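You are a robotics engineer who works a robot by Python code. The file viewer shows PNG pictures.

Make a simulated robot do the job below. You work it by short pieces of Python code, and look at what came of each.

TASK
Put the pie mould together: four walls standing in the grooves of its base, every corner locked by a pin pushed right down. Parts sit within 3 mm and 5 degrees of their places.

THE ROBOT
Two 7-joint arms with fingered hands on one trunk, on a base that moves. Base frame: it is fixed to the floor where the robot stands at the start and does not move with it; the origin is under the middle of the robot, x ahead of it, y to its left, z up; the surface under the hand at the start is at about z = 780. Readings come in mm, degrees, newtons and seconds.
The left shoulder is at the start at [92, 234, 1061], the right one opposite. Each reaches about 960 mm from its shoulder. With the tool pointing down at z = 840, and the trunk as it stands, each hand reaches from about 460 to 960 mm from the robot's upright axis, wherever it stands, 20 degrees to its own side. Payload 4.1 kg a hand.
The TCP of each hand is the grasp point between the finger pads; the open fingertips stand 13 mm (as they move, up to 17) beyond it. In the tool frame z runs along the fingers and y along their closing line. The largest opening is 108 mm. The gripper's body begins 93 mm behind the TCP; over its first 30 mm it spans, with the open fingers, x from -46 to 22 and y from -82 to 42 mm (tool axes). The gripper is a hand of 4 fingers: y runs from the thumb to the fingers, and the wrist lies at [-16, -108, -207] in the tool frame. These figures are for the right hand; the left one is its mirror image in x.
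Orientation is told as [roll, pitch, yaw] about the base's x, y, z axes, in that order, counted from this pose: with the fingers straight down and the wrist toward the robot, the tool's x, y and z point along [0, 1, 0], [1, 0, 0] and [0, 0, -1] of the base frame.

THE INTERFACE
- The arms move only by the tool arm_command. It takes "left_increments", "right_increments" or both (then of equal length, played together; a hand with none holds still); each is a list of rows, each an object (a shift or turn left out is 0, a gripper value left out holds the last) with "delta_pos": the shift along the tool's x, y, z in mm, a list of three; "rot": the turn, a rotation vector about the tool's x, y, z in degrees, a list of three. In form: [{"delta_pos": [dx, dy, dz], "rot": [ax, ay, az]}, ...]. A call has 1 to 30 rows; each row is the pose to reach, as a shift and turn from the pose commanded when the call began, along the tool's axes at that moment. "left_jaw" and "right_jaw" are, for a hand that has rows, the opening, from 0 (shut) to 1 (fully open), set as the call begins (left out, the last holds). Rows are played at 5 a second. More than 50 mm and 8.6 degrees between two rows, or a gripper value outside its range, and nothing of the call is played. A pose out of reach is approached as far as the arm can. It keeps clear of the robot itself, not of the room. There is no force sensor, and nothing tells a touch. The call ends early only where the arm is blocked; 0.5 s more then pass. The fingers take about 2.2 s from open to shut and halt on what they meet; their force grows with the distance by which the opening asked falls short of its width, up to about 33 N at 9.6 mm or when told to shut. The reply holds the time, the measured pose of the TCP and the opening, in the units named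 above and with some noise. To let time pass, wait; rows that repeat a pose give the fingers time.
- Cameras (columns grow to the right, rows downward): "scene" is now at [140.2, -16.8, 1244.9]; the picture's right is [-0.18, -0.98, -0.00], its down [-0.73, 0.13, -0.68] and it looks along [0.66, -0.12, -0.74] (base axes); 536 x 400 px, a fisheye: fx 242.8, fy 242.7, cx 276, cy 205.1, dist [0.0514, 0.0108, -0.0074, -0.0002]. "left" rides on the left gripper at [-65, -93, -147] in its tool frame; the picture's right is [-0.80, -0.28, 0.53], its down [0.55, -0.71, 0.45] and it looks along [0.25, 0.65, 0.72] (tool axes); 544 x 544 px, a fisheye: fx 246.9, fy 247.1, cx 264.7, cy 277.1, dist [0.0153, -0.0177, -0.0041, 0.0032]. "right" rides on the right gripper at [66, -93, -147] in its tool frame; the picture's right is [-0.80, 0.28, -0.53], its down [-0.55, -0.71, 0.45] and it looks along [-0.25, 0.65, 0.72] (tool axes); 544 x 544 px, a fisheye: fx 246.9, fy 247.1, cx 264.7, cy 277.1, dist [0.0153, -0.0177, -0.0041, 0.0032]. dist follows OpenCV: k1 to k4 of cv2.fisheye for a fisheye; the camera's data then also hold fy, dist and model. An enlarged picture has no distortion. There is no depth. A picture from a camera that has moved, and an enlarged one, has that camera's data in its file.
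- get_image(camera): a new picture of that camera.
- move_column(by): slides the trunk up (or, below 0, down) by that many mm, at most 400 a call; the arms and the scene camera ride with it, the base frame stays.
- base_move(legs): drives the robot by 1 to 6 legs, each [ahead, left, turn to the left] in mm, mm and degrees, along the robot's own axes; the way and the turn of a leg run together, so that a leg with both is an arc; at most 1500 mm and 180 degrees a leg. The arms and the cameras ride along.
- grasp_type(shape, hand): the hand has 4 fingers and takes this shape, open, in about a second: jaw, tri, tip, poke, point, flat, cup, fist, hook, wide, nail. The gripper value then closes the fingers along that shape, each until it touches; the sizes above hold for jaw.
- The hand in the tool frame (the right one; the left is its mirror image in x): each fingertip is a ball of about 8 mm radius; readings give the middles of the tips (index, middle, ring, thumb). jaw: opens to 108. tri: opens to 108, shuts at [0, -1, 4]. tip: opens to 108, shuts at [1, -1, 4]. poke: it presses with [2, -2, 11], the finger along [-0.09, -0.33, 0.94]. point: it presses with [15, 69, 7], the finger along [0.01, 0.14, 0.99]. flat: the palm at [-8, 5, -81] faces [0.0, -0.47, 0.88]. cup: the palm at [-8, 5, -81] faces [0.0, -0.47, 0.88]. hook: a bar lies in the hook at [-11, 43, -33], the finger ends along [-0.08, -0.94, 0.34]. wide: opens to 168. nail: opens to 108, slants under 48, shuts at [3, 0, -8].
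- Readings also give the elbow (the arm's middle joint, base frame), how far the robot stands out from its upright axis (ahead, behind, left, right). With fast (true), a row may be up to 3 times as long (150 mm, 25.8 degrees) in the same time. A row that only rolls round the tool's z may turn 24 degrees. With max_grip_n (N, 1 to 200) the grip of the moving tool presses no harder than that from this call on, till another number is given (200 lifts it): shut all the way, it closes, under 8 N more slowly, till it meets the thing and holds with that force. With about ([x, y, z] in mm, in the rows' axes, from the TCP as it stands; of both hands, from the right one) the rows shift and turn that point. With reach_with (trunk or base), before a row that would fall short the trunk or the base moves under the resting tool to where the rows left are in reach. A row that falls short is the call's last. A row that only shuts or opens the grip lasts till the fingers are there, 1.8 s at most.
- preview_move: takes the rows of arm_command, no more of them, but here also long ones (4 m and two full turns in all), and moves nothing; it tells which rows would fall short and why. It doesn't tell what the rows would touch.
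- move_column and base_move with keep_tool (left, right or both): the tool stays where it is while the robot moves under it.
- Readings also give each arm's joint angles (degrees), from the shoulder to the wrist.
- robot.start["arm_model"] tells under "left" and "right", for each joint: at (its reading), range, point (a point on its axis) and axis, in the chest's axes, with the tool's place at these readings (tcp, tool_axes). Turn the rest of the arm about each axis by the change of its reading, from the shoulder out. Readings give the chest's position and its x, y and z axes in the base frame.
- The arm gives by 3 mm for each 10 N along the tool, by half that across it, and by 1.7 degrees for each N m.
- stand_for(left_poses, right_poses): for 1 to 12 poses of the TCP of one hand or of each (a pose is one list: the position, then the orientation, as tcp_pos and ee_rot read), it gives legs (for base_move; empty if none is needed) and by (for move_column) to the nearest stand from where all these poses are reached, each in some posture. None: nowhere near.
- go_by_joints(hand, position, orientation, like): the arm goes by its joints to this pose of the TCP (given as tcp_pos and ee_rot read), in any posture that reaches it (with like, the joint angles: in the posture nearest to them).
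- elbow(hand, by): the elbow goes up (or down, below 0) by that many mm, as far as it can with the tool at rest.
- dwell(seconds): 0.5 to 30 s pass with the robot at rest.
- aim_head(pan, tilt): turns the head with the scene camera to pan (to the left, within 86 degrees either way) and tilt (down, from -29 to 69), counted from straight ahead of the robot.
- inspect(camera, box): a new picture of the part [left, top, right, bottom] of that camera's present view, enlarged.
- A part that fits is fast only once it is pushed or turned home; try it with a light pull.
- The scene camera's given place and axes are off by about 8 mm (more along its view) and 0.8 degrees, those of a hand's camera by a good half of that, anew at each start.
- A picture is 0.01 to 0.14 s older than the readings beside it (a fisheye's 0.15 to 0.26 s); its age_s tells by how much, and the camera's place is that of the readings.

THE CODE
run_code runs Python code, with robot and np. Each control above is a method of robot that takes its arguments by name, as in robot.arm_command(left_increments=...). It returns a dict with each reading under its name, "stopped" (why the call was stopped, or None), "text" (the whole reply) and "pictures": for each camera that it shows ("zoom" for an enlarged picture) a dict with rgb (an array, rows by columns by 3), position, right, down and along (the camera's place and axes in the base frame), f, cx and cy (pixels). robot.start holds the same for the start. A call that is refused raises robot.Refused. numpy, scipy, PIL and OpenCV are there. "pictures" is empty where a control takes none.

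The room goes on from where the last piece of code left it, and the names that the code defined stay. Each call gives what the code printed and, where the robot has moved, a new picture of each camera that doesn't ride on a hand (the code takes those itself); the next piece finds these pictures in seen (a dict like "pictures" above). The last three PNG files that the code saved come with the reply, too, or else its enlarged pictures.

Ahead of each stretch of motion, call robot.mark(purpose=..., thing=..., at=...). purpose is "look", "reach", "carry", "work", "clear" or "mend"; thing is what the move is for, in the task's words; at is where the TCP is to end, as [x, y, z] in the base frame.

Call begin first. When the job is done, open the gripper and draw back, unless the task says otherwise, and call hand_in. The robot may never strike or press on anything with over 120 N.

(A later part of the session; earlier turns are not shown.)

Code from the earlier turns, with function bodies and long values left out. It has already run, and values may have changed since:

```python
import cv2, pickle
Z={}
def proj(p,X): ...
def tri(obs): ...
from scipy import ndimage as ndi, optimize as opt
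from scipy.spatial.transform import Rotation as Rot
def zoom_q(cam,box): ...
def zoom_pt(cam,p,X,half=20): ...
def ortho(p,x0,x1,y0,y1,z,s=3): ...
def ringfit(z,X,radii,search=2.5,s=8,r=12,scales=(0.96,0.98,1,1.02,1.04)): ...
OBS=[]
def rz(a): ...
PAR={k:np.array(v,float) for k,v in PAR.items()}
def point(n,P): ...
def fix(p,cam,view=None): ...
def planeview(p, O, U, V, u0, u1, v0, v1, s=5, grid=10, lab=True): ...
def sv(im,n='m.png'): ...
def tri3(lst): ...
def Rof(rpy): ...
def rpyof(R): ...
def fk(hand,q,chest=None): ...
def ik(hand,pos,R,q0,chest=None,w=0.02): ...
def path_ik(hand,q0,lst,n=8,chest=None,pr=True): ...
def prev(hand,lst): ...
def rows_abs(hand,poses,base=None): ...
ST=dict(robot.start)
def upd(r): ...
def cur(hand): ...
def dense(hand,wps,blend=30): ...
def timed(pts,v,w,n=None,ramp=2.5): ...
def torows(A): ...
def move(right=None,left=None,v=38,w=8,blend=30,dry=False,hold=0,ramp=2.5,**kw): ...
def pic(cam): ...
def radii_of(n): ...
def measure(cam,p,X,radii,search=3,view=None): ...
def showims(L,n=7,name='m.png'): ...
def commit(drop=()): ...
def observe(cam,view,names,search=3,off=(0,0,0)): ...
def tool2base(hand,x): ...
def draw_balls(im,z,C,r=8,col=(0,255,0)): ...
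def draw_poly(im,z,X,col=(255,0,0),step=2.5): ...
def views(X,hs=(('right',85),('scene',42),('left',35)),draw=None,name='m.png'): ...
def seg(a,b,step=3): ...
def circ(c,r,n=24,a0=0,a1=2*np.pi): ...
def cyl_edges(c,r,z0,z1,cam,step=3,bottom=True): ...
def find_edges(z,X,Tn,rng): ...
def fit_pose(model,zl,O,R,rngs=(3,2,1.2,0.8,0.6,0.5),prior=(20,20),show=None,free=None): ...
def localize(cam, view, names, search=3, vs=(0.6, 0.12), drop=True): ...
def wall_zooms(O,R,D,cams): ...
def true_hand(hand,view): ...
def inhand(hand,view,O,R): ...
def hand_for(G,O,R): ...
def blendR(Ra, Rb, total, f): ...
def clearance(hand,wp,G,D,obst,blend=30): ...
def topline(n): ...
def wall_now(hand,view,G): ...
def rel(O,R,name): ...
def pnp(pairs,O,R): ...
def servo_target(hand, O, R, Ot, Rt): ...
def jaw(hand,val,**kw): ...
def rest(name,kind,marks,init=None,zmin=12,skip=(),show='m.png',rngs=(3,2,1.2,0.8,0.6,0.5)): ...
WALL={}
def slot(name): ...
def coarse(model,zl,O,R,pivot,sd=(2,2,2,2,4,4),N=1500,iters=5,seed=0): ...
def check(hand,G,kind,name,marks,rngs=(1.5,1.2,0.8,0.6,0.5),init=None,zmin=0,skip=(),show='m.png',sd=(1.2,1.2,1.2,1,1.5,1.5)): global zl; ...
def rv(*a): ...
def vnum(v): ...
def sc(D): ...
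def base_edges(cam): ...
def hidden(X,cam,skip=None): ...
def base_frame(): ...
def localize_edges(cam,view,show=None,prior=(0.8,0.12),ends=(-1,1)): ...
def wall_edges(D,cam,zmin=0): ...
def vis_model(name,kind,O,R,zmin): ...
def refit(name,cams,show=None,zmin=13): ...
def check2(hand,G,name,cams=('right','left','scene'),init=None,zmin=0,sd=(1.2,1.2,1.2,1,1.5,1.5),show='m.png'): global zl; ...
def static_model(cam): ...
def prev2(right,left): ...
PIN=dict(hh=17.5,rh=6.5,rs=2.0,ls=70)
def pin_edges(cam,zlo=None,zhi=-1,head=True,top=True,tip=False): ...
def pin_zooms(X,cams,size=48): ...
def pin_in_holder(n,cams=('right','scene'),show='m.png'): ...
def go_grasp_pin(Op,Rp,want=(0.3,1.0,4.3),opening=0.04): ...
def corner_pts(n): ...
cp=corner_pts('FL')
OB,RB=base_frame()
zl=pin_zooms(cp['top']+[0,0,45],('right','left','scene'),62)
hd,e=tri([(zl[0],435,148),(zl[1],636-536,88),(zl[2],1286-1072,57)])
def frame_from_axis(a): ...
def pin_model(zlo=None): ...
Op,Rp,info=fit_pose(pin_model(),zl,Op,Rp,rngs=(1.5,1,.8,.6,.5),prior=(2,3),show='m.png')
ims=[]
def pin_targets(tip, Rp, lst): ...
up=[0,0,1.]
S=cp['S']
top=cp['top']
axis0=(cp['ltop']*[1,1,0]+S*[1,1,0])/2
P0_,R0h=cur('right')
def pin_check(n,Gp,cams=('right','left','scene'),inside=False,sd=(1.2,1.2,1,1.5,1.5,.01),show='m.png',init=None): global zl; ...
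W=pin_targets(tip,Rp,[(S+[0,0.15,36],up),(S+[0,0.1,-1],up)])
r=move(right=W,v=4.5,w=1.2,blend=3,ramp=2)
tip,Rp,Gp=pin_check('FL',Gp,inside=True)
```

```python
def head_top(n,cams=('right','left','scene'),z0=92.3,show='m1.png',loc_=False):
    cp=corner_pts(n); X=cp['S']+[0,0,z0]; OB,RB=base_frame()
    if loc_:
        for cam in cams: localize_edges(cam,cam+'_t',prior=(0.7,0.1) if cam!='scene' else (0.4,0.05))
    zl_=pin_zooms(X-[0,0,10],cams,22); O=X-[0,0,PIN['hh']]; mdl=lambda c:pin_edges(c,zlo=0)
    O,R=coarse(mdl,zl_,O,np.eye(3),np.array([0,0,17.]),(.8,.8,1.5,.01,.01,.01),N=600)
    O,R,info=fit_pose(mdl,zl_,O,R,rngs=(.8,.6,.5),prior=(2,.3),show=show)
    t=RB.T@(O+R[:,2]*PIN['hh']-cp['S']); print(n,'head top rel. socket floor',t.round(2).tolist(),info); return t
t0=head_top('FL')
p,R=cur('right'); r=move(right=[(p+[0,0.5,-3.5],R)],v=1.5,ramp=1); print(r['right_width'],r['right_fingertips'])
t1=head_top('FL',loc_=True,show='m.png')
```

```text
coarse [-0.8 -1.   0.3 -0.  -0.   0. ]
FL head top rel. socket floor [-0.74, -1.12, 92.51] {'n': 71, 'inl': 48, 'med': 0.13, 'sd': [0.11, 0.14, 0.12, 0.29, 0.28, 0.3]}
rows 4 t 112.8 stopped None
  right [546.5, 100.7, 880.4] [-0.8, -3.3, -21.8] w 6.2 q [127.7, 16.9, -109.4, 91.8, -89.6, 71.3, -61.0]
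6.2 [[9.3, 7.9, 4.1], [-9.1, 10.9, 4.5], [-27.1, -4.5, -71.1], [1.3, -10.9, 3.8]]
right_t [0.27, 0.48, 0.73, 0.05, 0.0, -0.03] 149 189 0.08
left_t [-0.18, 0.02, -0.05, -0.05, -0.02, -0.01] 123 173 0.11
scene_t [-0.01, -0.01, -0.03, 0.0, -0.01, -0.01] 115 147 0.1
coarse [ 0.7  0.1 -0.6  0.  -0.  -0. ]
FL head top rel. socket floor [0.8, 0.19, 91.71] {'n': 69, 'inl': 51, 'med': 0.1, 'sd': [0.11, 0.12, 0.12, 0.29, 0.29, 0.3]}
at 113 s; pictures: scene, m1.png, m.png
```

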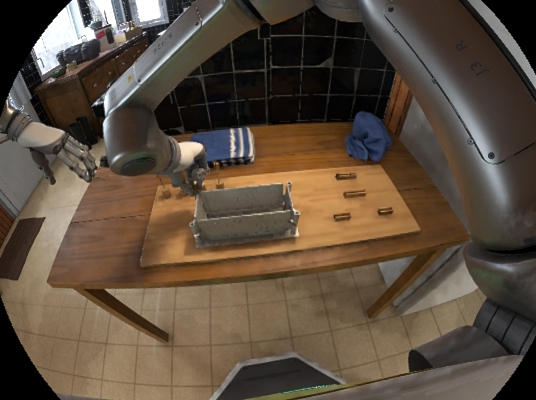

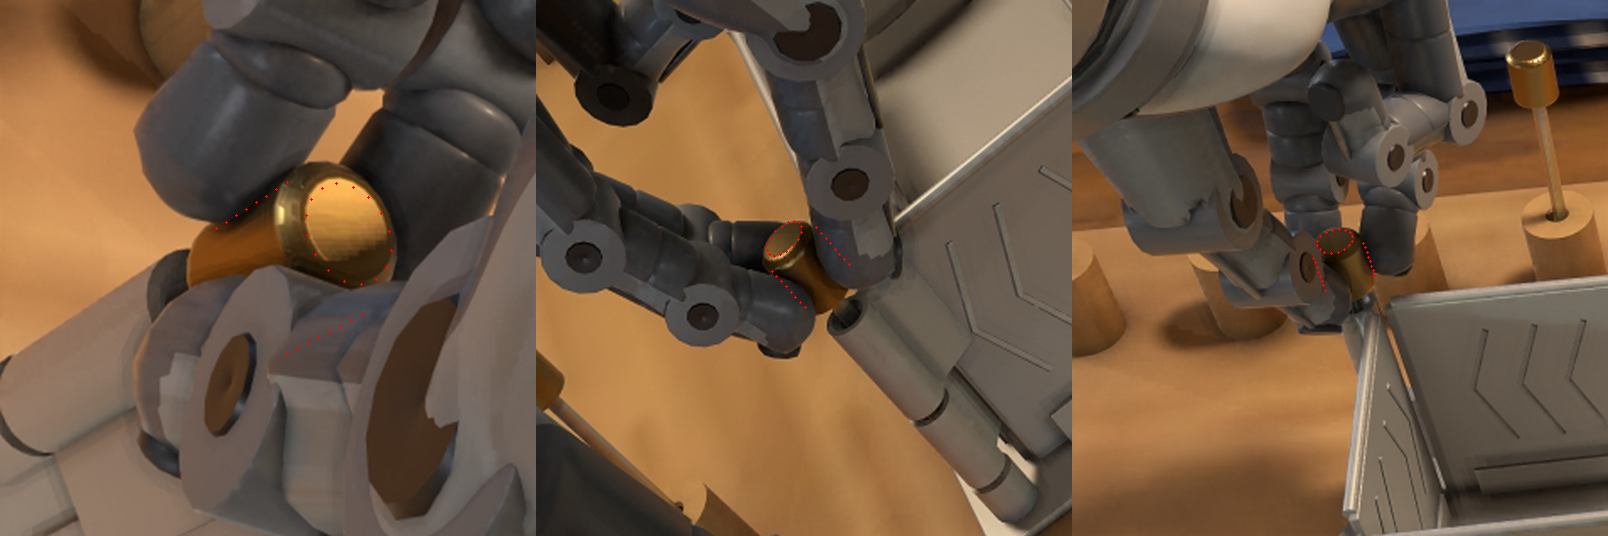

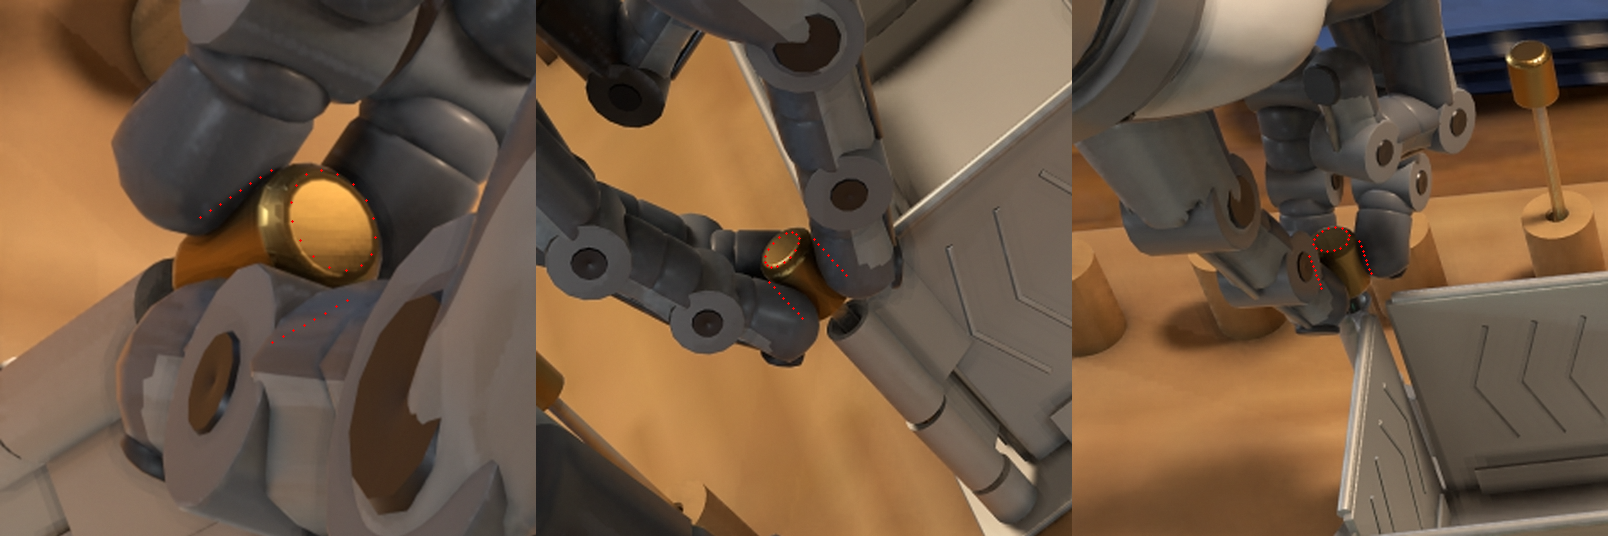

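```python
def release_and_go(n_next,yaw,label_prev,label_next,left=None,press=3):
    p,R=cur('right')
    X=point(n_next,PAR); Rg=Rof([0,0,yaw]); gp=X*[1,1,0]+[0,0,881]-Rg@[0,1.0,0]
    robot.mark(purpose='clear',thing=label_prev,at=(p+[0,0,45]).round(1).tolist())
    r=upd(robot.arm_command(right_increments=torows([np.r_[R.T@[0,0,press*k],0,0,0] for k in (0.5,1,1)]),right_jaw=0.28))
    print('open',r['right_width'],r['right_tcp_pos'])
    p,R=cur('right')
    wp=[(p+[0,0,48],R),(gp+[0,0,54],Rg),(gp+[0,0,30],Rg)]
    robot.mark(purpose='reach',thing=label_next,at=gp.round(1).tolist())
    move(right=wp,left=left,dry=True,blend=[22,20])
    r=move(right=wp,left=left,blend=[22,20],v=28)
    for cam in ('right','left','scene'): localize_edges(cam,cam+'_t',prior=(0.7,0.1) if cam!='scene' else (0.4,0.05))
release_and_go('p3',5,'pin (far left corner)','pin (far right corner)')
t=head_top('FL',cams=('left','scene','right'))
Op,Rp,zl=pin_in_holder('p3')
P,Rh=true_hand('right','right_t'); print('head centre in tool',Rh.T@(Op+Rp@[0,0,9]-P))
cams=[(c,c+'_t') for c in ('right','left','scene')]
for n in ('far','near','left','right'): refit(n,cams)
```

```text
open 24.9 [546.4, 100.9, 880.1]
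8 rows: every row is in reach
right fingertips at the last pose, as now bent (base frame): [[639.0, 57.0, 908.0], [642.0, 39.0, 908.0], [615.0, 18.0, 978.0], [598.0, 43.0, 908.0]]
rows 8 t 115.9 stopped None
  right [619.0, 45.1, 914.5] [-0.1, -0.1, 5.0] w 31.5 q [120.9, 34.9, -107.5, 93.0, -95.1, 54.6, -97.1]
right_t [0.89, -0.63, 0.28, -0.05, 0.17, 0.1] 127 176 0.11
left_t [-0.31, 0.18, 0.13, -0.0, -0.05, 0.01] 133 170 0.09
scene_t [-0.01, -0.08, 0.06, 0.01, 0.0, -0.0] 114 145 0.1
coarse [ 1.3  2.7 -1.7 -0.  -0.   0. ]
FL head top rel. socket floor [1.0, 2.85, 90.99] {'n': 81, 'inl': 70, 'med': 0.1, 'sd': [0.1, 0.08, 0.13, 0.28, 0.29, 0.3]}
coarse [-0.8  0.  -0.1  1.3 -1.1 -0. ]
p3 top [619.9  47.1 883.2] was [620.   47.1 884.6] axis [-0.1 -1.7] {'n': 146, 'inl': 132, 'med': 0.07, 'sd': [0.11, 0.05, 0.27, 0.13, 0.3, 3.0]}
head centre in tool [ 3.1  0.2 40.4]
far ([0.8, -0.14, -1.21], [-0.45, 0.28, 0.07]) {'n': 434, 'inl': 324, 'med': 0.1, 'sd': [0.1, 0.06, 0.08, 0.05, 0.09, 0.02]}
near ([0.04, -0.06, -0.17], [-0.18, 3.48, -0.08]) {'n': 402, 'inl': 266, 'med': 0.13, 'sd': [0.08, 0.05, 0.07, 0.04, 0.08, 0.02]}
left ([-1.39, -0.0, -0.61], [0.1, 4.19, 0.6]) {'n': 391, 'inl': 259, 'med': 0.17, 'sd': [0.08, 0.13, 0.07, 0.13, 0.08, 0.06]}
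right ([0.13, -0.36, -0.86], [-0.26, 2.94, 0.67]) {'n': 342, 'inl': 215, 'med': 0.19, 'sd': [0.07, 0.14, 0.07, 0.14, 0.07, 0.07]}
at 116 s; pictures: scene, m1.png, m.png
```

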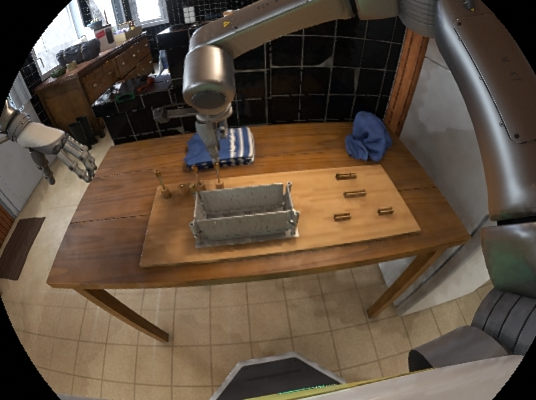

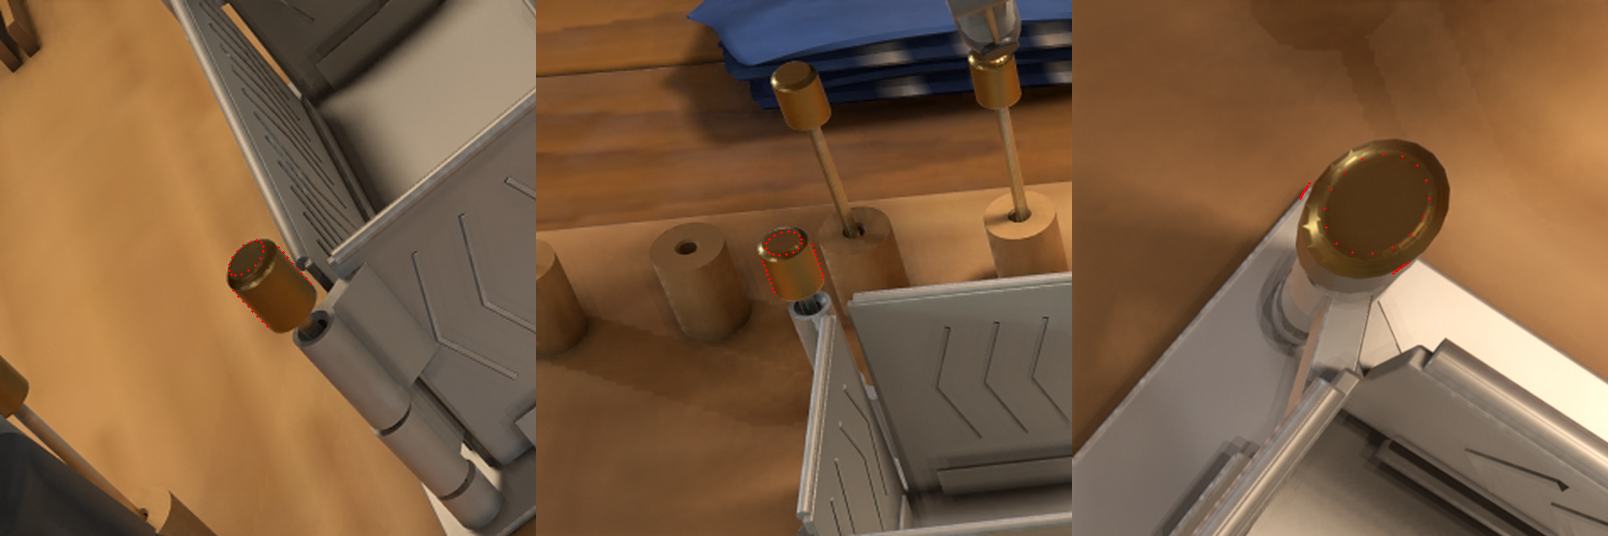

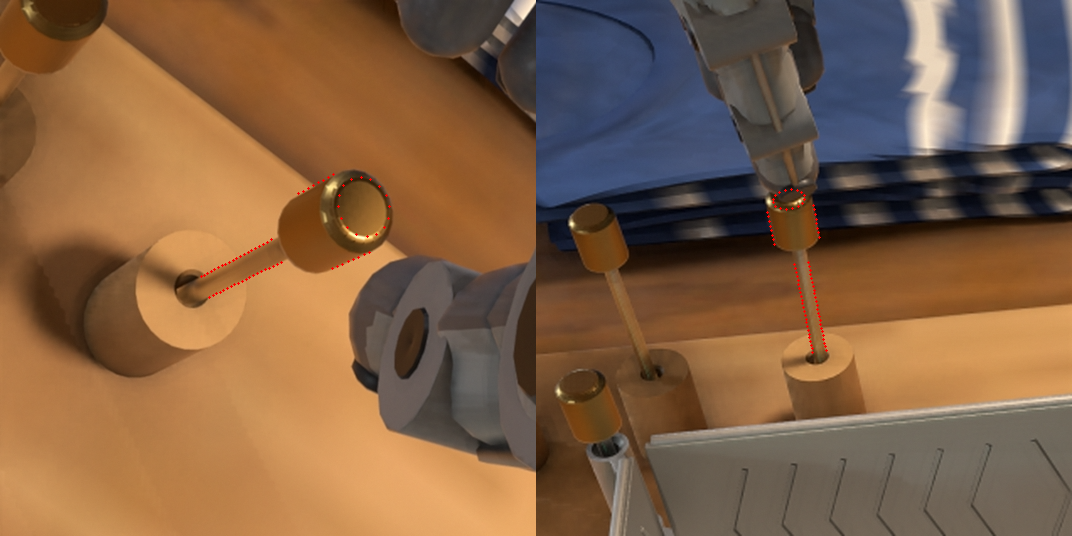

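```python
Of,Rf=slot('far'); Rf2=Rf@rv(0,0.4,0.08); WALL['far']=((PAR['kFL']+PAR['kFR'])/2-Rf2@[8,0,37],Rf2)
for cam in ('left','scene'): localize_edges(cam,cam+'_t',prior=(0.7,0.1) if cam!='scene' else (0.4,0.05))
cams=[(c,c+'_t') for c in ('left','scene')]
for n in ('near','left','right'): refit(n,cams)
Op=Op+[-0.3,0.2,0.7]
r=go_grasp_pin(Op,Rp,want=(0,0.7,3.8))
def carry_pin(n,yaw,Op,Rp,label,via=None):
    global cp,S
    cp=corner_pts(n); S=cp['S']; print({k:(RB.T@(v-S)).round(1).tolist() for k,v in cp.items()})
    p,R=cur('right'); y0=rpyof(R)[2]
    Rt=rz(yaw-y0)@R; tgt=np.r_[cp['top'][:2],p[2]+87]
    wp=[(p+[0,0,94],R)]+([(via(p,tgt),rz((yaw-y0)/2)@R)] if via else [])+[(tgt,Rt)]
    robot.mark(purpose='carry',thing=label,at=(S+[0,0,87]).round(1).tolist())
    move(right=wp,v=22,blend=[32,60],dry=True)
    r=move(right=wp,v=22,blend=[32,60]); print(r['right_width'],r['right_fingertips'])
    ax=R.T@Rp[:,2]
    return (np.array([0,0.7,3.5])-ax*84,R.T@Rp)
Gp=carry_pin('FR',12,Op,Rp,'pin (far right corner)')
tip,Rp,Gp=pin_check('FR',Gp,sd=(1.5,1.5,1.2,2.5,2.5,.01))
```

```text
left_t [-0.3, 0.18, 0.09, -0.01, -0.05, 0.01] 136 173 0.09
scene_t [-0.01, -0.08, 0.04, 0.01, 0.0, -0.0] 115 147 0.1
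near ([0.03, -0.07, -0.21], [-0.18, 3.46, -0.08]) {'n': 327, 'inl': 243, 'med': 0.11, 'sd': [0.09, 0.05, 0.07, 0.04, 0.09, 0.03]}
left ([-0.45, 0.0, -1.47], [0.04, 2.27, -0.2]) {'n': 315, 'inl': 225, 'med': 0.12, 'sd': [0.08, 0.15, 0.06, 0.14, 0.07, 0.08]}
right ([-0.02, -0.39, -1.05], [-0.38, 3.15, 0.57]) {'n': 284, 'inl': 191, 'med': 0.16, 'sd': [0.08, 0.15, 0.07, 0.16, 0.07, 0.07]}
rows 6 t 117.4 stopped None
  right [618.2, 49.2, 876.0] [-0.1, 0.0, 4.9] w 31.5 q [118.5, 32.4, -108.7, 93.3, -99.3, 53.3, -92.6]
jaw 118.7 [618.0, 49.4, 876.1] [-0.1, 0.0, 4.9] 11.8 [[9.9, 10.7, 3.2], [-12.7, 4.4, 0.3], [-27.0, -7.4, -61.7], [3.0, -4.5, -0.5]]
{'top': [0.2, -3.3, 67.8], 'bot': [-0.0, -1.7, 38.0], 'ltop': [0.4, 0.4, 37.2], 'lbot': [0.2, 0.4, 13.2], 'S': [0.0, 0.0, 0.0]}
15 rows: every row is in reach
right fingertips at the last pose, as now bent (base frame): [[545.0, -103.0, 959.0], [543.0, -126.0, 962.0], [535.0, -143.0, 1024.0], [532.0, -114.0, 962.0]]
rows 15 t 122.2 stopped None
  right [537.2, -115.4, 961.7] [0.2, -0.4, 11.8] w 3.3 q [125.1, 65.7, -108.9, 118.9, -96.5, 52.2, -108.8]
3.3 [[10.1, 9.3, 5.1], [-8.5, 10.4, 4.4], [-27.4, -7.7, -59.8], [0.6, -10.8, 4.3]]
right_t [-0.09, 0.09, -0.17, 0.03, -0.06, -0.07] 90 149 0.2
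left_t [0.14, -0.82, 0.1, 0.07, 0.04, -0.07] 84 129 0.13
scene_t [0.51, 0.78, -0.2, -0.12, 0.07, -0.03] 67 126 0.23
coarse [ 0.2 -0.5 -2.1  3.5 12.   0. ]
tip rel. socket [-16.   -0.1  79.3] rel. knuckle top [-16.1   3.2  11.5] head [  1.1  -4.2 161.5] axis [11.6 -2.7] head in tool [-0.1  0.5  5.5] {'n': 126, 'inl': 75, 'med': 0.19, 'sd': [0.11, 0.1, 0.15, 0.6, 0.21, 2.91]}
at 122 s; pictures: scene, m.png
```

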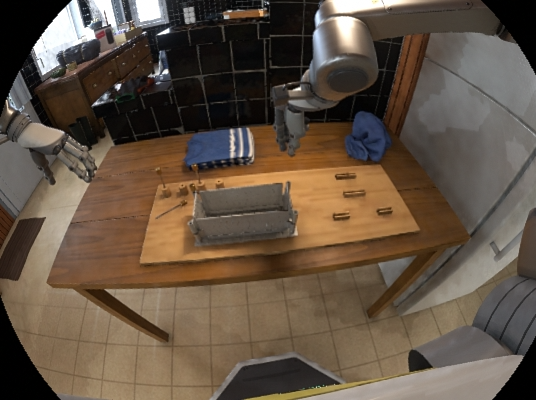

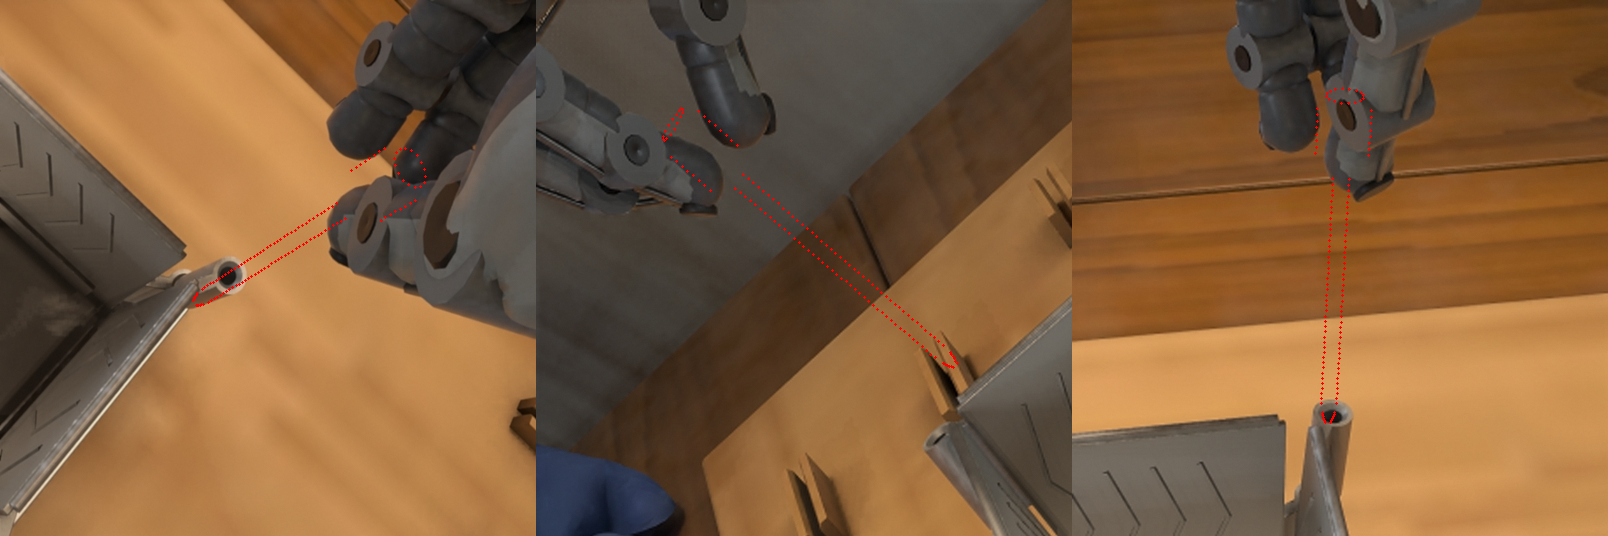

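```python
z1=zoom_q('scene',[140,160,230,250]); z2=zoom_q('scene',[215,165,305,255]); z3=zoom_q('left',[215,140,345,270])
sv(np.hstack([z['rgb'][:536,:536] for z in (z1,z2,z3)]))
pr=pic('right'); pl=pic('left'); sv(np.hstack([pl['rgb'],pr['rgb']]),'m1.png')
```

```text
at 122 s; pictures: m.png, m1.png
```

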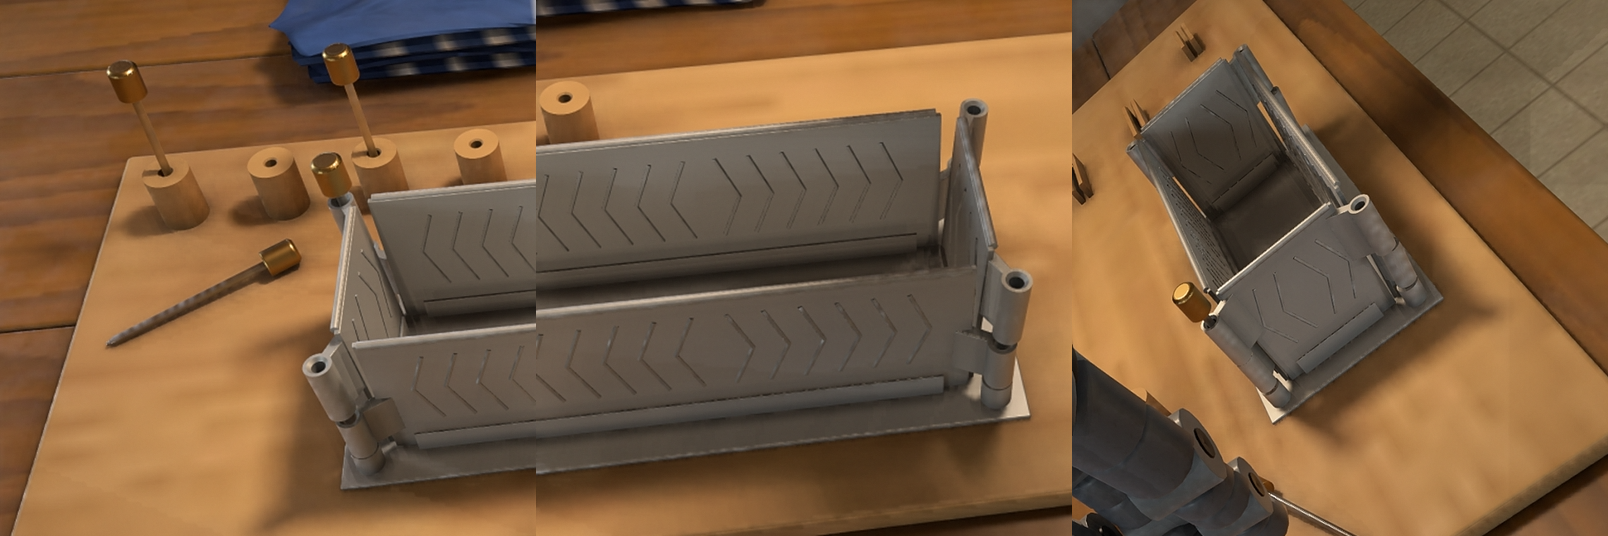

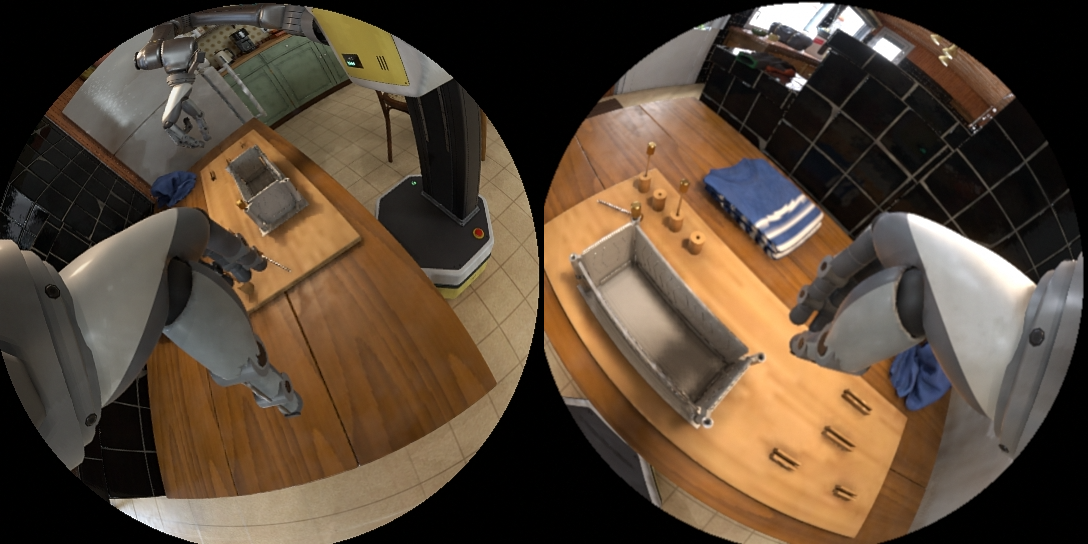

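```python
OB,RB=base_frame()
for cam in ('scene',):
    q=fix(pic(cam),cam); zl_=[fix(zoom_pt(cam,q,OB+RB@[0,s*85,15],30),cam) for s in (-1,1)]
    O,R,info=fit_pose(static_model,zl_,OB,RB,rngs=(3,2.5,1.8,1.2,.8,.6,.5),prior=(3,1),show='m.png')
    print(O-OB,np.degrees(Rot.from_matrix(R@RB.T).as_rotvec()).round(2).tolist(),info)
p=pic('scene')
for n in ('p0','p2'):
    X=point(n,PAR); Y,o,im,_=measure('scene',p,X,radii_of(n),2.5); print(n,np.round(Y-X,2).tolist())
z1=fix(zoom_q('scene',[145,185,200,230]),'scene'); zr=fix(zoom_q('right',[40,185,110,245]),'right'); zl1=fix(zoom_q('left',[245,235,305,295]),'left')
sv(np.hstack([z['rgb'][:536,:536] for z in (z1,zr,zl1)]),'m1.png')
```

```text
[ 3.3  0.4 -0.2] [0.04, 0.43, -0.4] {'n': 143, 'inl': 100, 'med': 0.1, 'sd': [0.19, 0.05, 0.25, 0.19, 0.23, 0.13]}
p0 [2.31, -1.81, 0.0]
p2 [1.38, 0.16, 0.0]
at 122 s; pictures: m.png, m1.png
```

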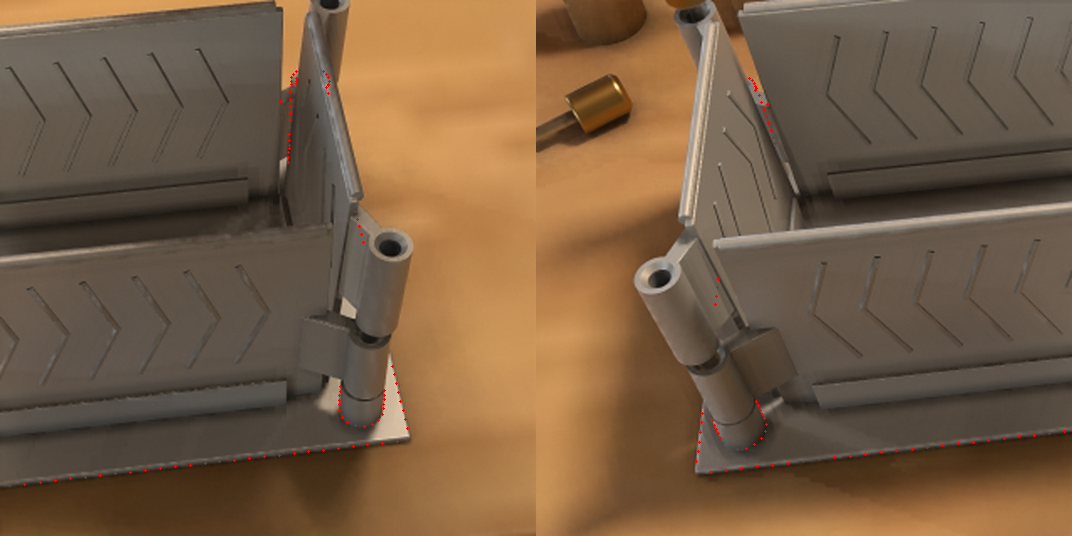

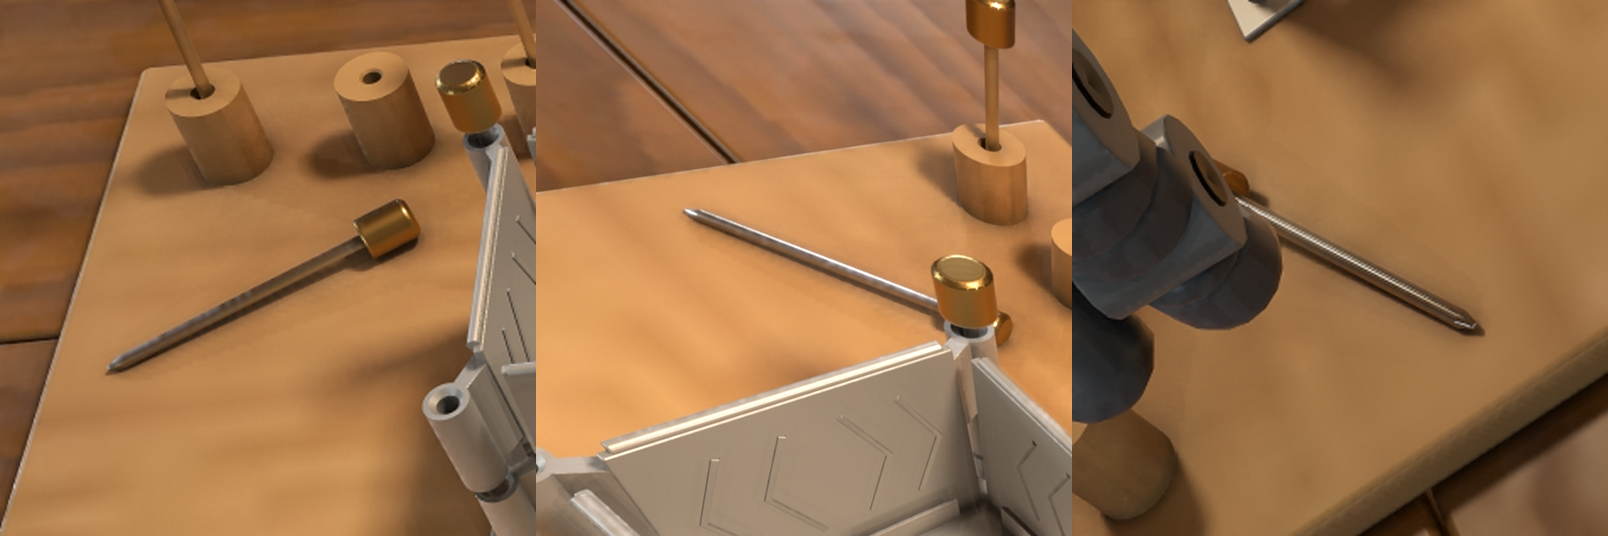

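```python
print(ST['chest position'],ST['chest axes'],ST['robot x, y, heading'],pic('scene')['position'])
r=upd(robot.dwell(seconds=1.0)); print(ST['chest position'],ST['chest axes'],ST['right_tcp_pos'],ST['left_tcp_pos'],pic('scene')['position'])
ims=[]
for i in range(4):
    n=f'p{i}'; X=point(n,PAR)*[1,1,0]+[0,0,822.5]; obs=[]
    for z,cam in ((Z['S_pins'],'scene'),(Z['L_pins'],'left')):
        zq=fix(z,cam,cam+'0'); Y,sc_,im=ringfit(zq,X,(11,3.5),search=4,s=5,r=19.2,scales=(1,)); obs.append((zq,Y)); ims.append((im,n+cam))
    H_,e=tri3(obs); PAR[f'h{i}']=H_; print(H_,e)
for cam in ('scene','right'):
    p=pic(cam)
    for i in range(4):
        q=fix(p,cam); X=PAR[f'h{i}']; z=fix(zoom_pt(cam,q,X,18),cam); Y,sc_,im=ringfit(z,X,(11,3.5),search=4,s=5,r=19.2,scales=(1,)); print(cam,i,(Y-X).round(2).tolist()); ims.append((im,f'h{i} {cam}'))
showims(ims,8)
q=fix(pic('scene'),'scene'); zl_=[fix(zoom_pt('scene',q,OB+RB@[0,s*85,15],30),'scene') for s in (-1,1)]
O,R,info=fit_pose(static_model,zl_,OB,RB,rngs=(3,2.5,1.8,1.2,.8,.6,.5),prior=(3,.2))
print(O-OB,np.degrees(Rot.from_matrix(R@RB.T).as_rotvec()).round(2).tolist(),info)
```

```text
[3.3, 1.0, 1044.1] [[1.0, 0.0, -0.0038], [0.0, 1.0, -0.0011], [0.0038, 0.0011, 1.0]] [0.2, 1.2, -0.1] [ 139.8  -14.3 1246. ]
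[3.3, 1.0, 1044.1] [[1.0, 0.0, -0.0038], [0.0, 1.0, -0.001], [0.0038, 0.001, 1.0]] [537.2, -115.4, 961.9] [559.6, 390.2, 958.9] [ 139.8  -14.3 1246. ]
[628.2 199.5 822.1] [0.0, 0.0]
[625.6 149.6 822.1] [0.0, 0.0]
[623.1  99.8 822. ] [0.0, 0.0]
[620.4  49.8 822. ] [0.0, 0.0]
scene 0 [4.3, -0.45, 0.0]
scene 1 [4.3, -0.45, 0.0]
scene 2 [4.3, -0.6, 0.0]
scene 3 [4.05, -0.55, 0.0]
right 0 [4.3, -1.9, 0.0]
right 1 [4.1, -1.75, 0.0]
right 2 [3.8, -1.7, 0.0]
right 3 [3.45, -1.55, 0.0]
[3.5 0.4 0.1] [0.13, 0.0, -0.2] {'n': 146, 'inl': 101, 'med': 0.13, 'sd': [0.18, 0.06, 0.27, 0.12, 0.17, 0.08]}
at 123 s; pictures: scene, m.png
```

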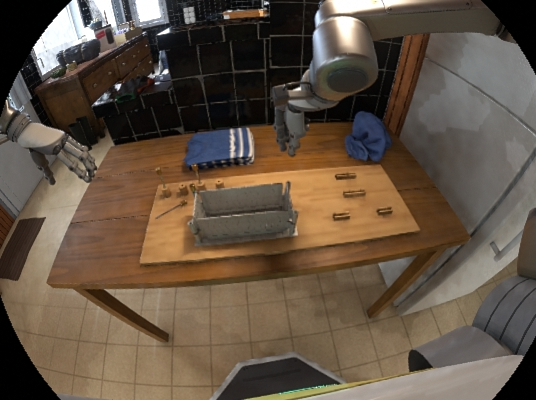

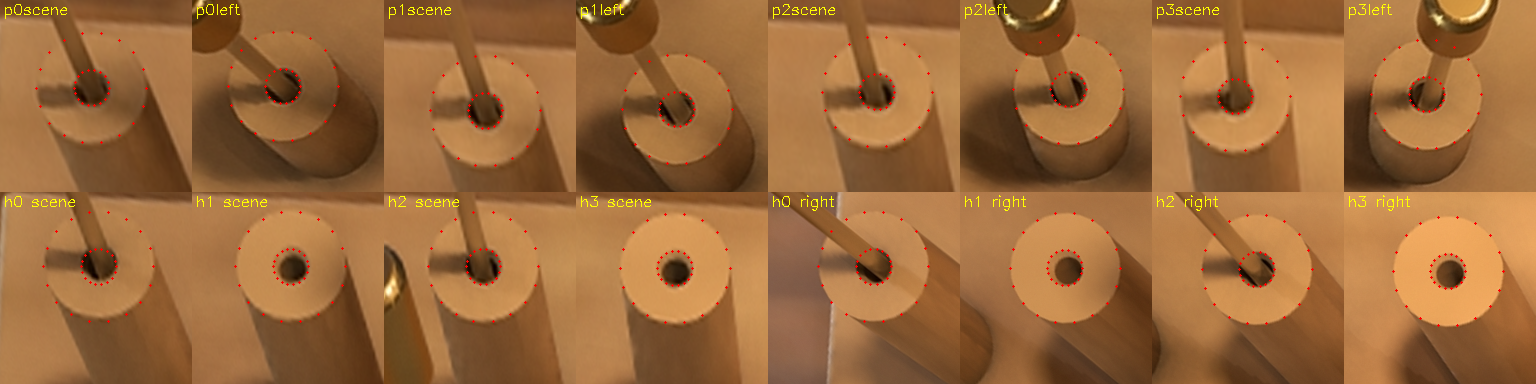

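```python
p0_=fix(robot.start['pictures']['scene'],'scene','scene0'); p1_=fix(pic('scene'),'scene')
def shift_at(x,y,z,r=30):
    zz=fix(zoom_pt('scene',p1_,[x,y,z],22),'scene')
    for nm in ('S_pins','S_base','S_walls'):
        zo=fix(Z[nm],'scene','scene0'); uv=proj(zo,[[x-r,y-r,z],[x+r,y+r,z],[x-r,y+r,z],[x+r,y-r,z]])
        if uv.min()>0 and uv.max()<535: break
    else: return None
    a=ortho(zo,x-r,x+r,y-r,y+r,z,3).astype(np.float32).mean(2); b=ortho(zz,x-r-8,x+r+8,y-r-8,y+r+8,z,3).astype(np.float32).mean(2)
    a-=ndi.gaussian_filter(a,6); b-=ndi.gaussian_filter(b,6)
    m=cv2.matchTemplate(b,a,cv2.TM_CCOEFF_NORMED); i,j=np.unravel_index(m.argmax(),m.shape)
    return round((24-i)/3,1),round((24-j)/3,1),round(float(m.max()),2)
print('cloth',shift_at(770,100,815),shift_at(740,30,800),'table',shift_at(720,230,780),shift_at(760,-420,790),'board corner',shift_at(645,228,792,15))
```

```text
cloth (np.float64(0.0), np.float64(0.0), 0.65) (np.float64(0.0), np.float64(0.0), 0.76) table (np.float64(5.0), np.float64(-3.0), 0.41) (np.float64(0.0), np.float64(0.0), 0.89) board corner (np.float64(5.7), np.float64(-0.7), 0.88)
at 123 s; pictures: 1365_zoom.png, 1366_zoom.png, 1367_zoom.png
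```

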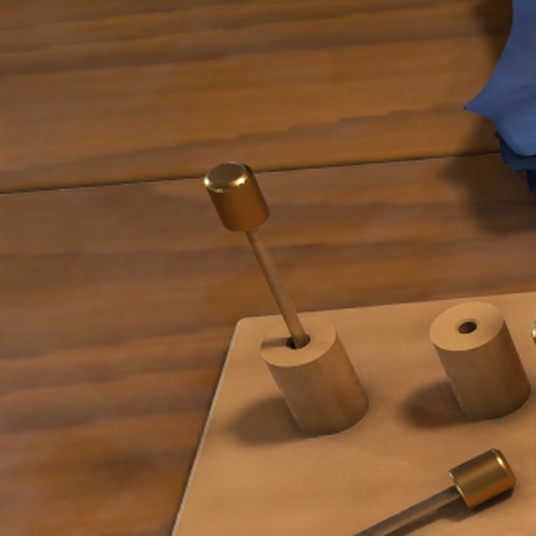

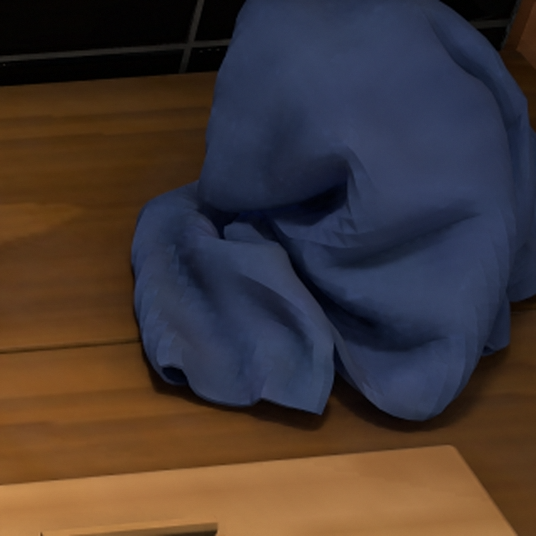

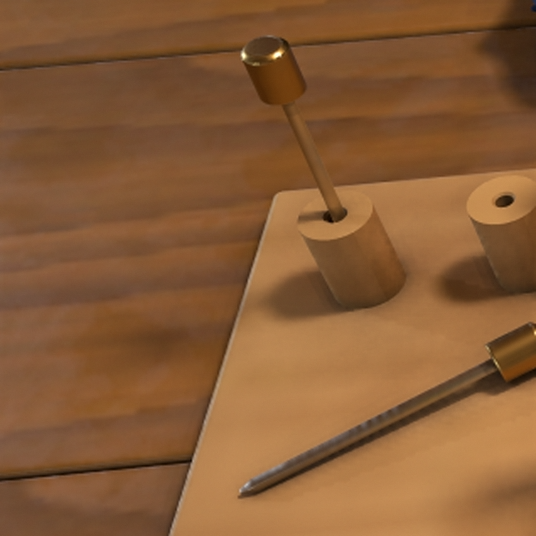

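```python
p=pic('scene'); A_=[];B_=[]
for i in range(4):
    X=PAR[f'h{i}']; z=fix(zoom_pt('scene',p1_,X,18),'scene'); Y,sc_,im=ringfit(z,X+[4.5,-.5,0],(11,3.5),search=2.5,s=5,r=19.2,scales=(1,)); A_.append(X);B_.append(Y); print(i,(Y-X).round(2).tolist())
# stands at the right end give the lever for the turn
print('stands',shift_at(458,-352,800,22),shift_at(464,-233,800,22))
A_=np.array(A_);B_=np.array(B_)
def fit_base(cams,prior=(3,1)):
    OB,RB=base_frame(); zl_=[]
    for cam in cams:
        q=fix(pic(cam),cam,cam+'_t')
        for s in (-1,1):
            X=OB+RB@[0,s*85,15]; h=int(np.clip(247*68/np.linalg.norm(X-q['position']),22,90)); zl_.append(fix(zoom_pt(cam,q,X,h),cam,cam+'_t'))
    return zl_
for c_ in ('scene','left','right'): PAR.pop('v_'+c_+'_t',None)
def shift_world(dx,dy,dyaw):
    OB,RB=base_frame(); D=rz(dyaw); T_=lambda X:OB+[dx,dy,0]+D@(X-OB)
    for k in ('kFL','kFR','h0','h1','h2','h3'): PAR[k]=T_(PAR[k])
    for k in ('p0','p1','p2','p3'): PAR[k]=T_(np.r_[PAR[k],0])[:2]
    for k in WALL: WALL[k]=(T_(WALL[k][0]),D@WALL[k][1])
    PAR['base']=PAR['base']+[dx,dy,dyaw,0]
OBS.clear()
zl_=fit_base(['scene'])
def res(x):
    D=rz(x[2]); return ((OB+[x[0],x[1],0]+(A_-OB)@D.T)-B_)[:,:2].ravel()
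s=opt.least_squares(res,[3,0,0]); print('from holders',s.x.round(2).tolist(),s.fun.round(2).tolist())
shift_world(*s.x); OB,RB=base_frame()
O,R,info=fit_pose(static_model,zl_,OB,RB,rngs=(1.2,.8,.6,.5),prior=(1,.1),show='m.png')
print(np.round(O-OB,2).tolist(),np.degrees(Rot.from_matrix(R@RB.T).as_rotvec()).round(2).tolist(),info)
for cam in ('right','left','scene'): localize_edges(cam,cam+'_t',prior=(0.7,0.1) if cam!='scene' else (0.4,0.05))
```

```text
0 [5.15, -0.6, 0.0]
1 [4.8, -0.65, 0.0]
2 [4.45, -0.55, 0.0]
3 [4.05, -0.55, 0.0]
stands (np.float64(4.7), np.float64(1.7), 0.6) (np.float64(5.7), np.float64(1.3), 0.57)
from holders [3.67, 0.34, -0.42] [0.01, -0.02, -0.01, 0.05, -0.02, -0.03, 0.01, -0.01]
[-0.28, -0.02, 0.27] [0.02, 0.01, -0.02] {'n': 141, 'inl': 101, 'med': 0.1, 'sd': [0.17, 0.05, 0.26, 0.08, 0.1, 0.06]}
right_t [-0.03, -0.23, 0.3, 0.01, 0.03, 0.05] 110 149 0.05
left_t [-0.46, -0.16, 0.78, 0.02, -0.05, 0.02] 137 182 0.09
scene_t [-0.04, 0.02, 0.19, 0.0, -0.0, -0.0] 110 143 0.09
at 123 s; pictures: m.png
```

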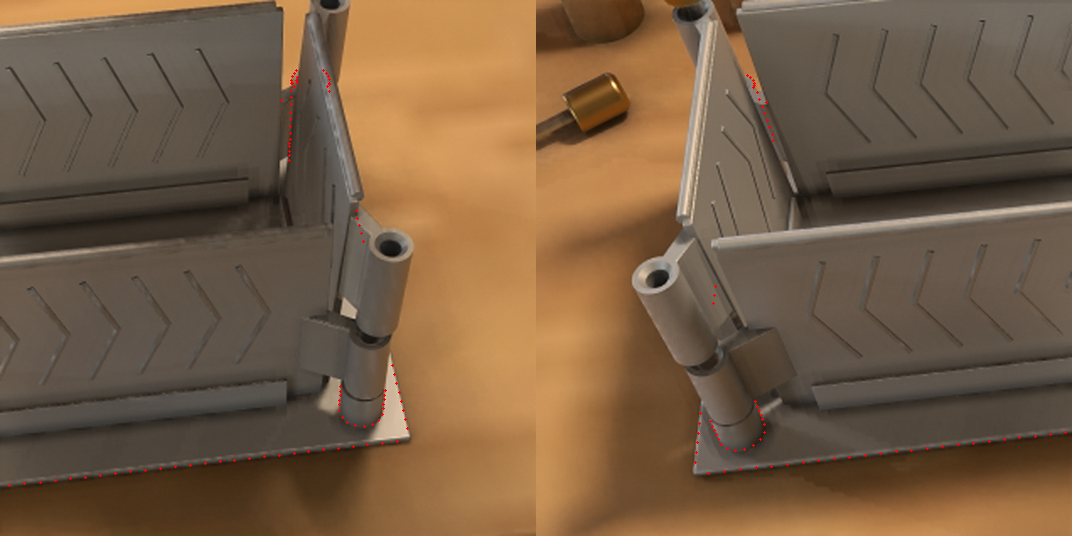

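```python
def static_model(cam):
    OB,RB=base_frame(); cw=OB+RB@cam
    M,T=base_edges(cam); Ms=[M];Ts=[T]
    for i in range(4):
        h=RB.T@(PAR[f'h{i}']-OB)
        for m,t in [circ(h,11,20)]+cyl_edges(h[:2],11,h[2]-27,h[2]-2,cam,step=4,bottom=False): Ms.append(m);Ts.append(t)
    M=np.vstack(Ms);T=np.vstack(Ts); keep=~hidden(OB+M@RB.T,cw); Ms=[M[keep]];Ts=[T[keep]]
    return np.vstack(Ms),np.vstack(Ts)
def localize_edges(cam,view,show=None,prior=(0.8,0.12),quiet=False):
    OB,RB=base_frame(); PAR.pop('v_'+view,None); q=fix(pic(cam),cam); zl_=[]
    for X,sz in ((OB+RB@[0,-85,15],68),(OB+RB@[0,85,15],68),((PAR['h0']+PAR['h1'])/2,42),((PAR['h2']+PAR['h3'])/2,42)):
        u,v=proj(q,X)[0]
        if np.hypot(u-q['cx'],v-q['cy'])>245: continue
        h=int(np.clip(247*sz/np.linalg.norm(X-q['position']),18,90)); zl_.append(fix(zoom_pt(cam,q,X,h),cam))
    C=q['position']; off=RB.T@(C-OB)
    mdl=lambda c:(lambda m:(m[0]-off,m[1]))(static_model(c+off))
    O,R,info=fit_pose(mdl,zl_,C,RB,rngs=(2.5,1.8,1.2,.8,.6,.5),prior=prior,show=show)
    D=R@RB.T; pos=C+D.T@(C-O); Rq=np.array([q['right'],q['down'],q['along']])
    w=np.degrees(Rot.from_matrix(Rq@D.T@Rq.T).as_rotvec())
    PAR['v_'+view]=np.r_[Rq@(pos-C),w]; print(view,np.round(PAR['v_'+view],2).tolist(),info['inl'],info['n'],info['med'])
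def loc_all(cams=('right','left','scene')):
    for cam in cams: localize_edges(cam,cam+'_t',prior=(0.7,0.1) if cam!='scene' else (0.4,0.05))
loc_all()
cams=[(c,c+'_t') for c in ('right','left','scene')]
for n in ('far','near','left','right'): refit(n,cams)
X=point('p2',PAR); yawp=20; Rg=Rof([0,0,yawp]); gp=X*[1,1,0]+[0,0,880.5]-Rg@[1,-0.5,0]
wp=[(gp+[0,0,62],Rg),(gp+[0,0,28],Rg)]
move(right=wp,dry=True,blend=25)
robot.mark(purpose='mend',thing='pin (far right corner)',at=gp.round(1).tolist())
r=upd(robot.grasp_type(shape='tip',hand='right')); print(r['right_fingertips'])
robot.mark(purpose='reach',thing='pin (far right corner)',at=gp.round(1).tolist())
r=move(right=wp,blend=25,v=28,ramp=3.5,right_jaw=0.26); print(r['right_fingertips'],gp)
loc_all()
Op,Rp,zl=pin_in_holder('p2')
P,Rh=true_hand('right','right_t'); print('head centre in tool',Rh.T@(Op+Rp@[0,0,9]-P))
```

```text
right_t [0.17, -0.63, -0.32, 0.08, -0.0, -0.05] 236 282 0.1
left_t [-0.49, -0.09, 0.6, 0.02, -0.05, 0.04] 136 193 0.09
scene_t [-0.05, 0.06, 0.17, 0.01, 0.0, 0.01] 242 269 0.05
far ([0.17, -0.25, 0.17], [-0.53, -0.35, -0.05]) {'n': 349, 'inl': 235, 'med': 0.15, 'sd': [0.11, 0.06, 0.1, 0.06, 0.11, 0.03]}
near ([-0.12, -0.0, -0.6], [-0.34, 3.49, -0.06]) {'n': 503, 'inl': 367, 'med': 0.15, 'sd': [0.06, 0.05, 0.07, 0.04, 0.07, 0.02]}
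left ([-0.72, 0.93, -0.86], [0.43, 3.78, 0.15]) {'n': 463, 'inl': 336, 'med': 0.14, 'sd': [0.07, 0.14, 0.06, 0.12, 0.06, 0.06]}
right ([-0.6, -0.32, -1.63], [-0.28, 4.57, 0.14]) {'n': 440, 'inl': 259, 'med': 0.2, 'sd': [0.07, 0.14, 0.07, 0.13, 0.07, 0.06]}
10 rows: every row is in reach
right fingertips at the last pose, as now bent (base frame): [[632.0, 114.0, 902.0], [638.0, 97.0, 904.0], [628.0, 74.0, 968.0], [615.0, 99.0, 904.0]]
[[1.2, 59.8, 3.9], [-9.8, -6.0, -48.5], [-27.4, -7.7, -59.8], [-7.3, -59.7, 2.1]]
rows 13 t 127.1 stopped None
  right [627.7, 101.8, 905.6] [-0.3, 0.3, 20.2] w 28.9 q [117.4, 30.9, -104.2, 85.9, -91.8, 48.1, -114.8]
[[-0.1, 21.1, 4.0], [-9.4, -4.2, -50.7], [-26.7, -8.0, -59.3], [-1.8, -21.9, 2.5]] [626.8 100.9 880.5]
right_t [1.83, -0.75, -2.1, 0.03, 0.07, -0.05] 152 217 0.15
left_t [-0.35, -0.23, 0.93, 0.06, -0.06, 0.01] 133 185 0.09
scene_t [0.01, -0.1, 0.24, 0.01, 0.01, -0.0] 241 271 0.05
coarse [ 3.  -0.4  0.5 -1.4 -0.4  0. ]
p2 top [628.6 101.3 885.9] was [626.  101.6 884.6] axis [-0.5  1.3] {'n': 140, 'inl': 117, 'med': 0.1, 'sd': [0.18, 0.05, 0.34, 0.13, 0.43, 3.0]}
head centre in tool [-0.1  1.  31. ]
at 127 s; pictures: scene, m.png
```

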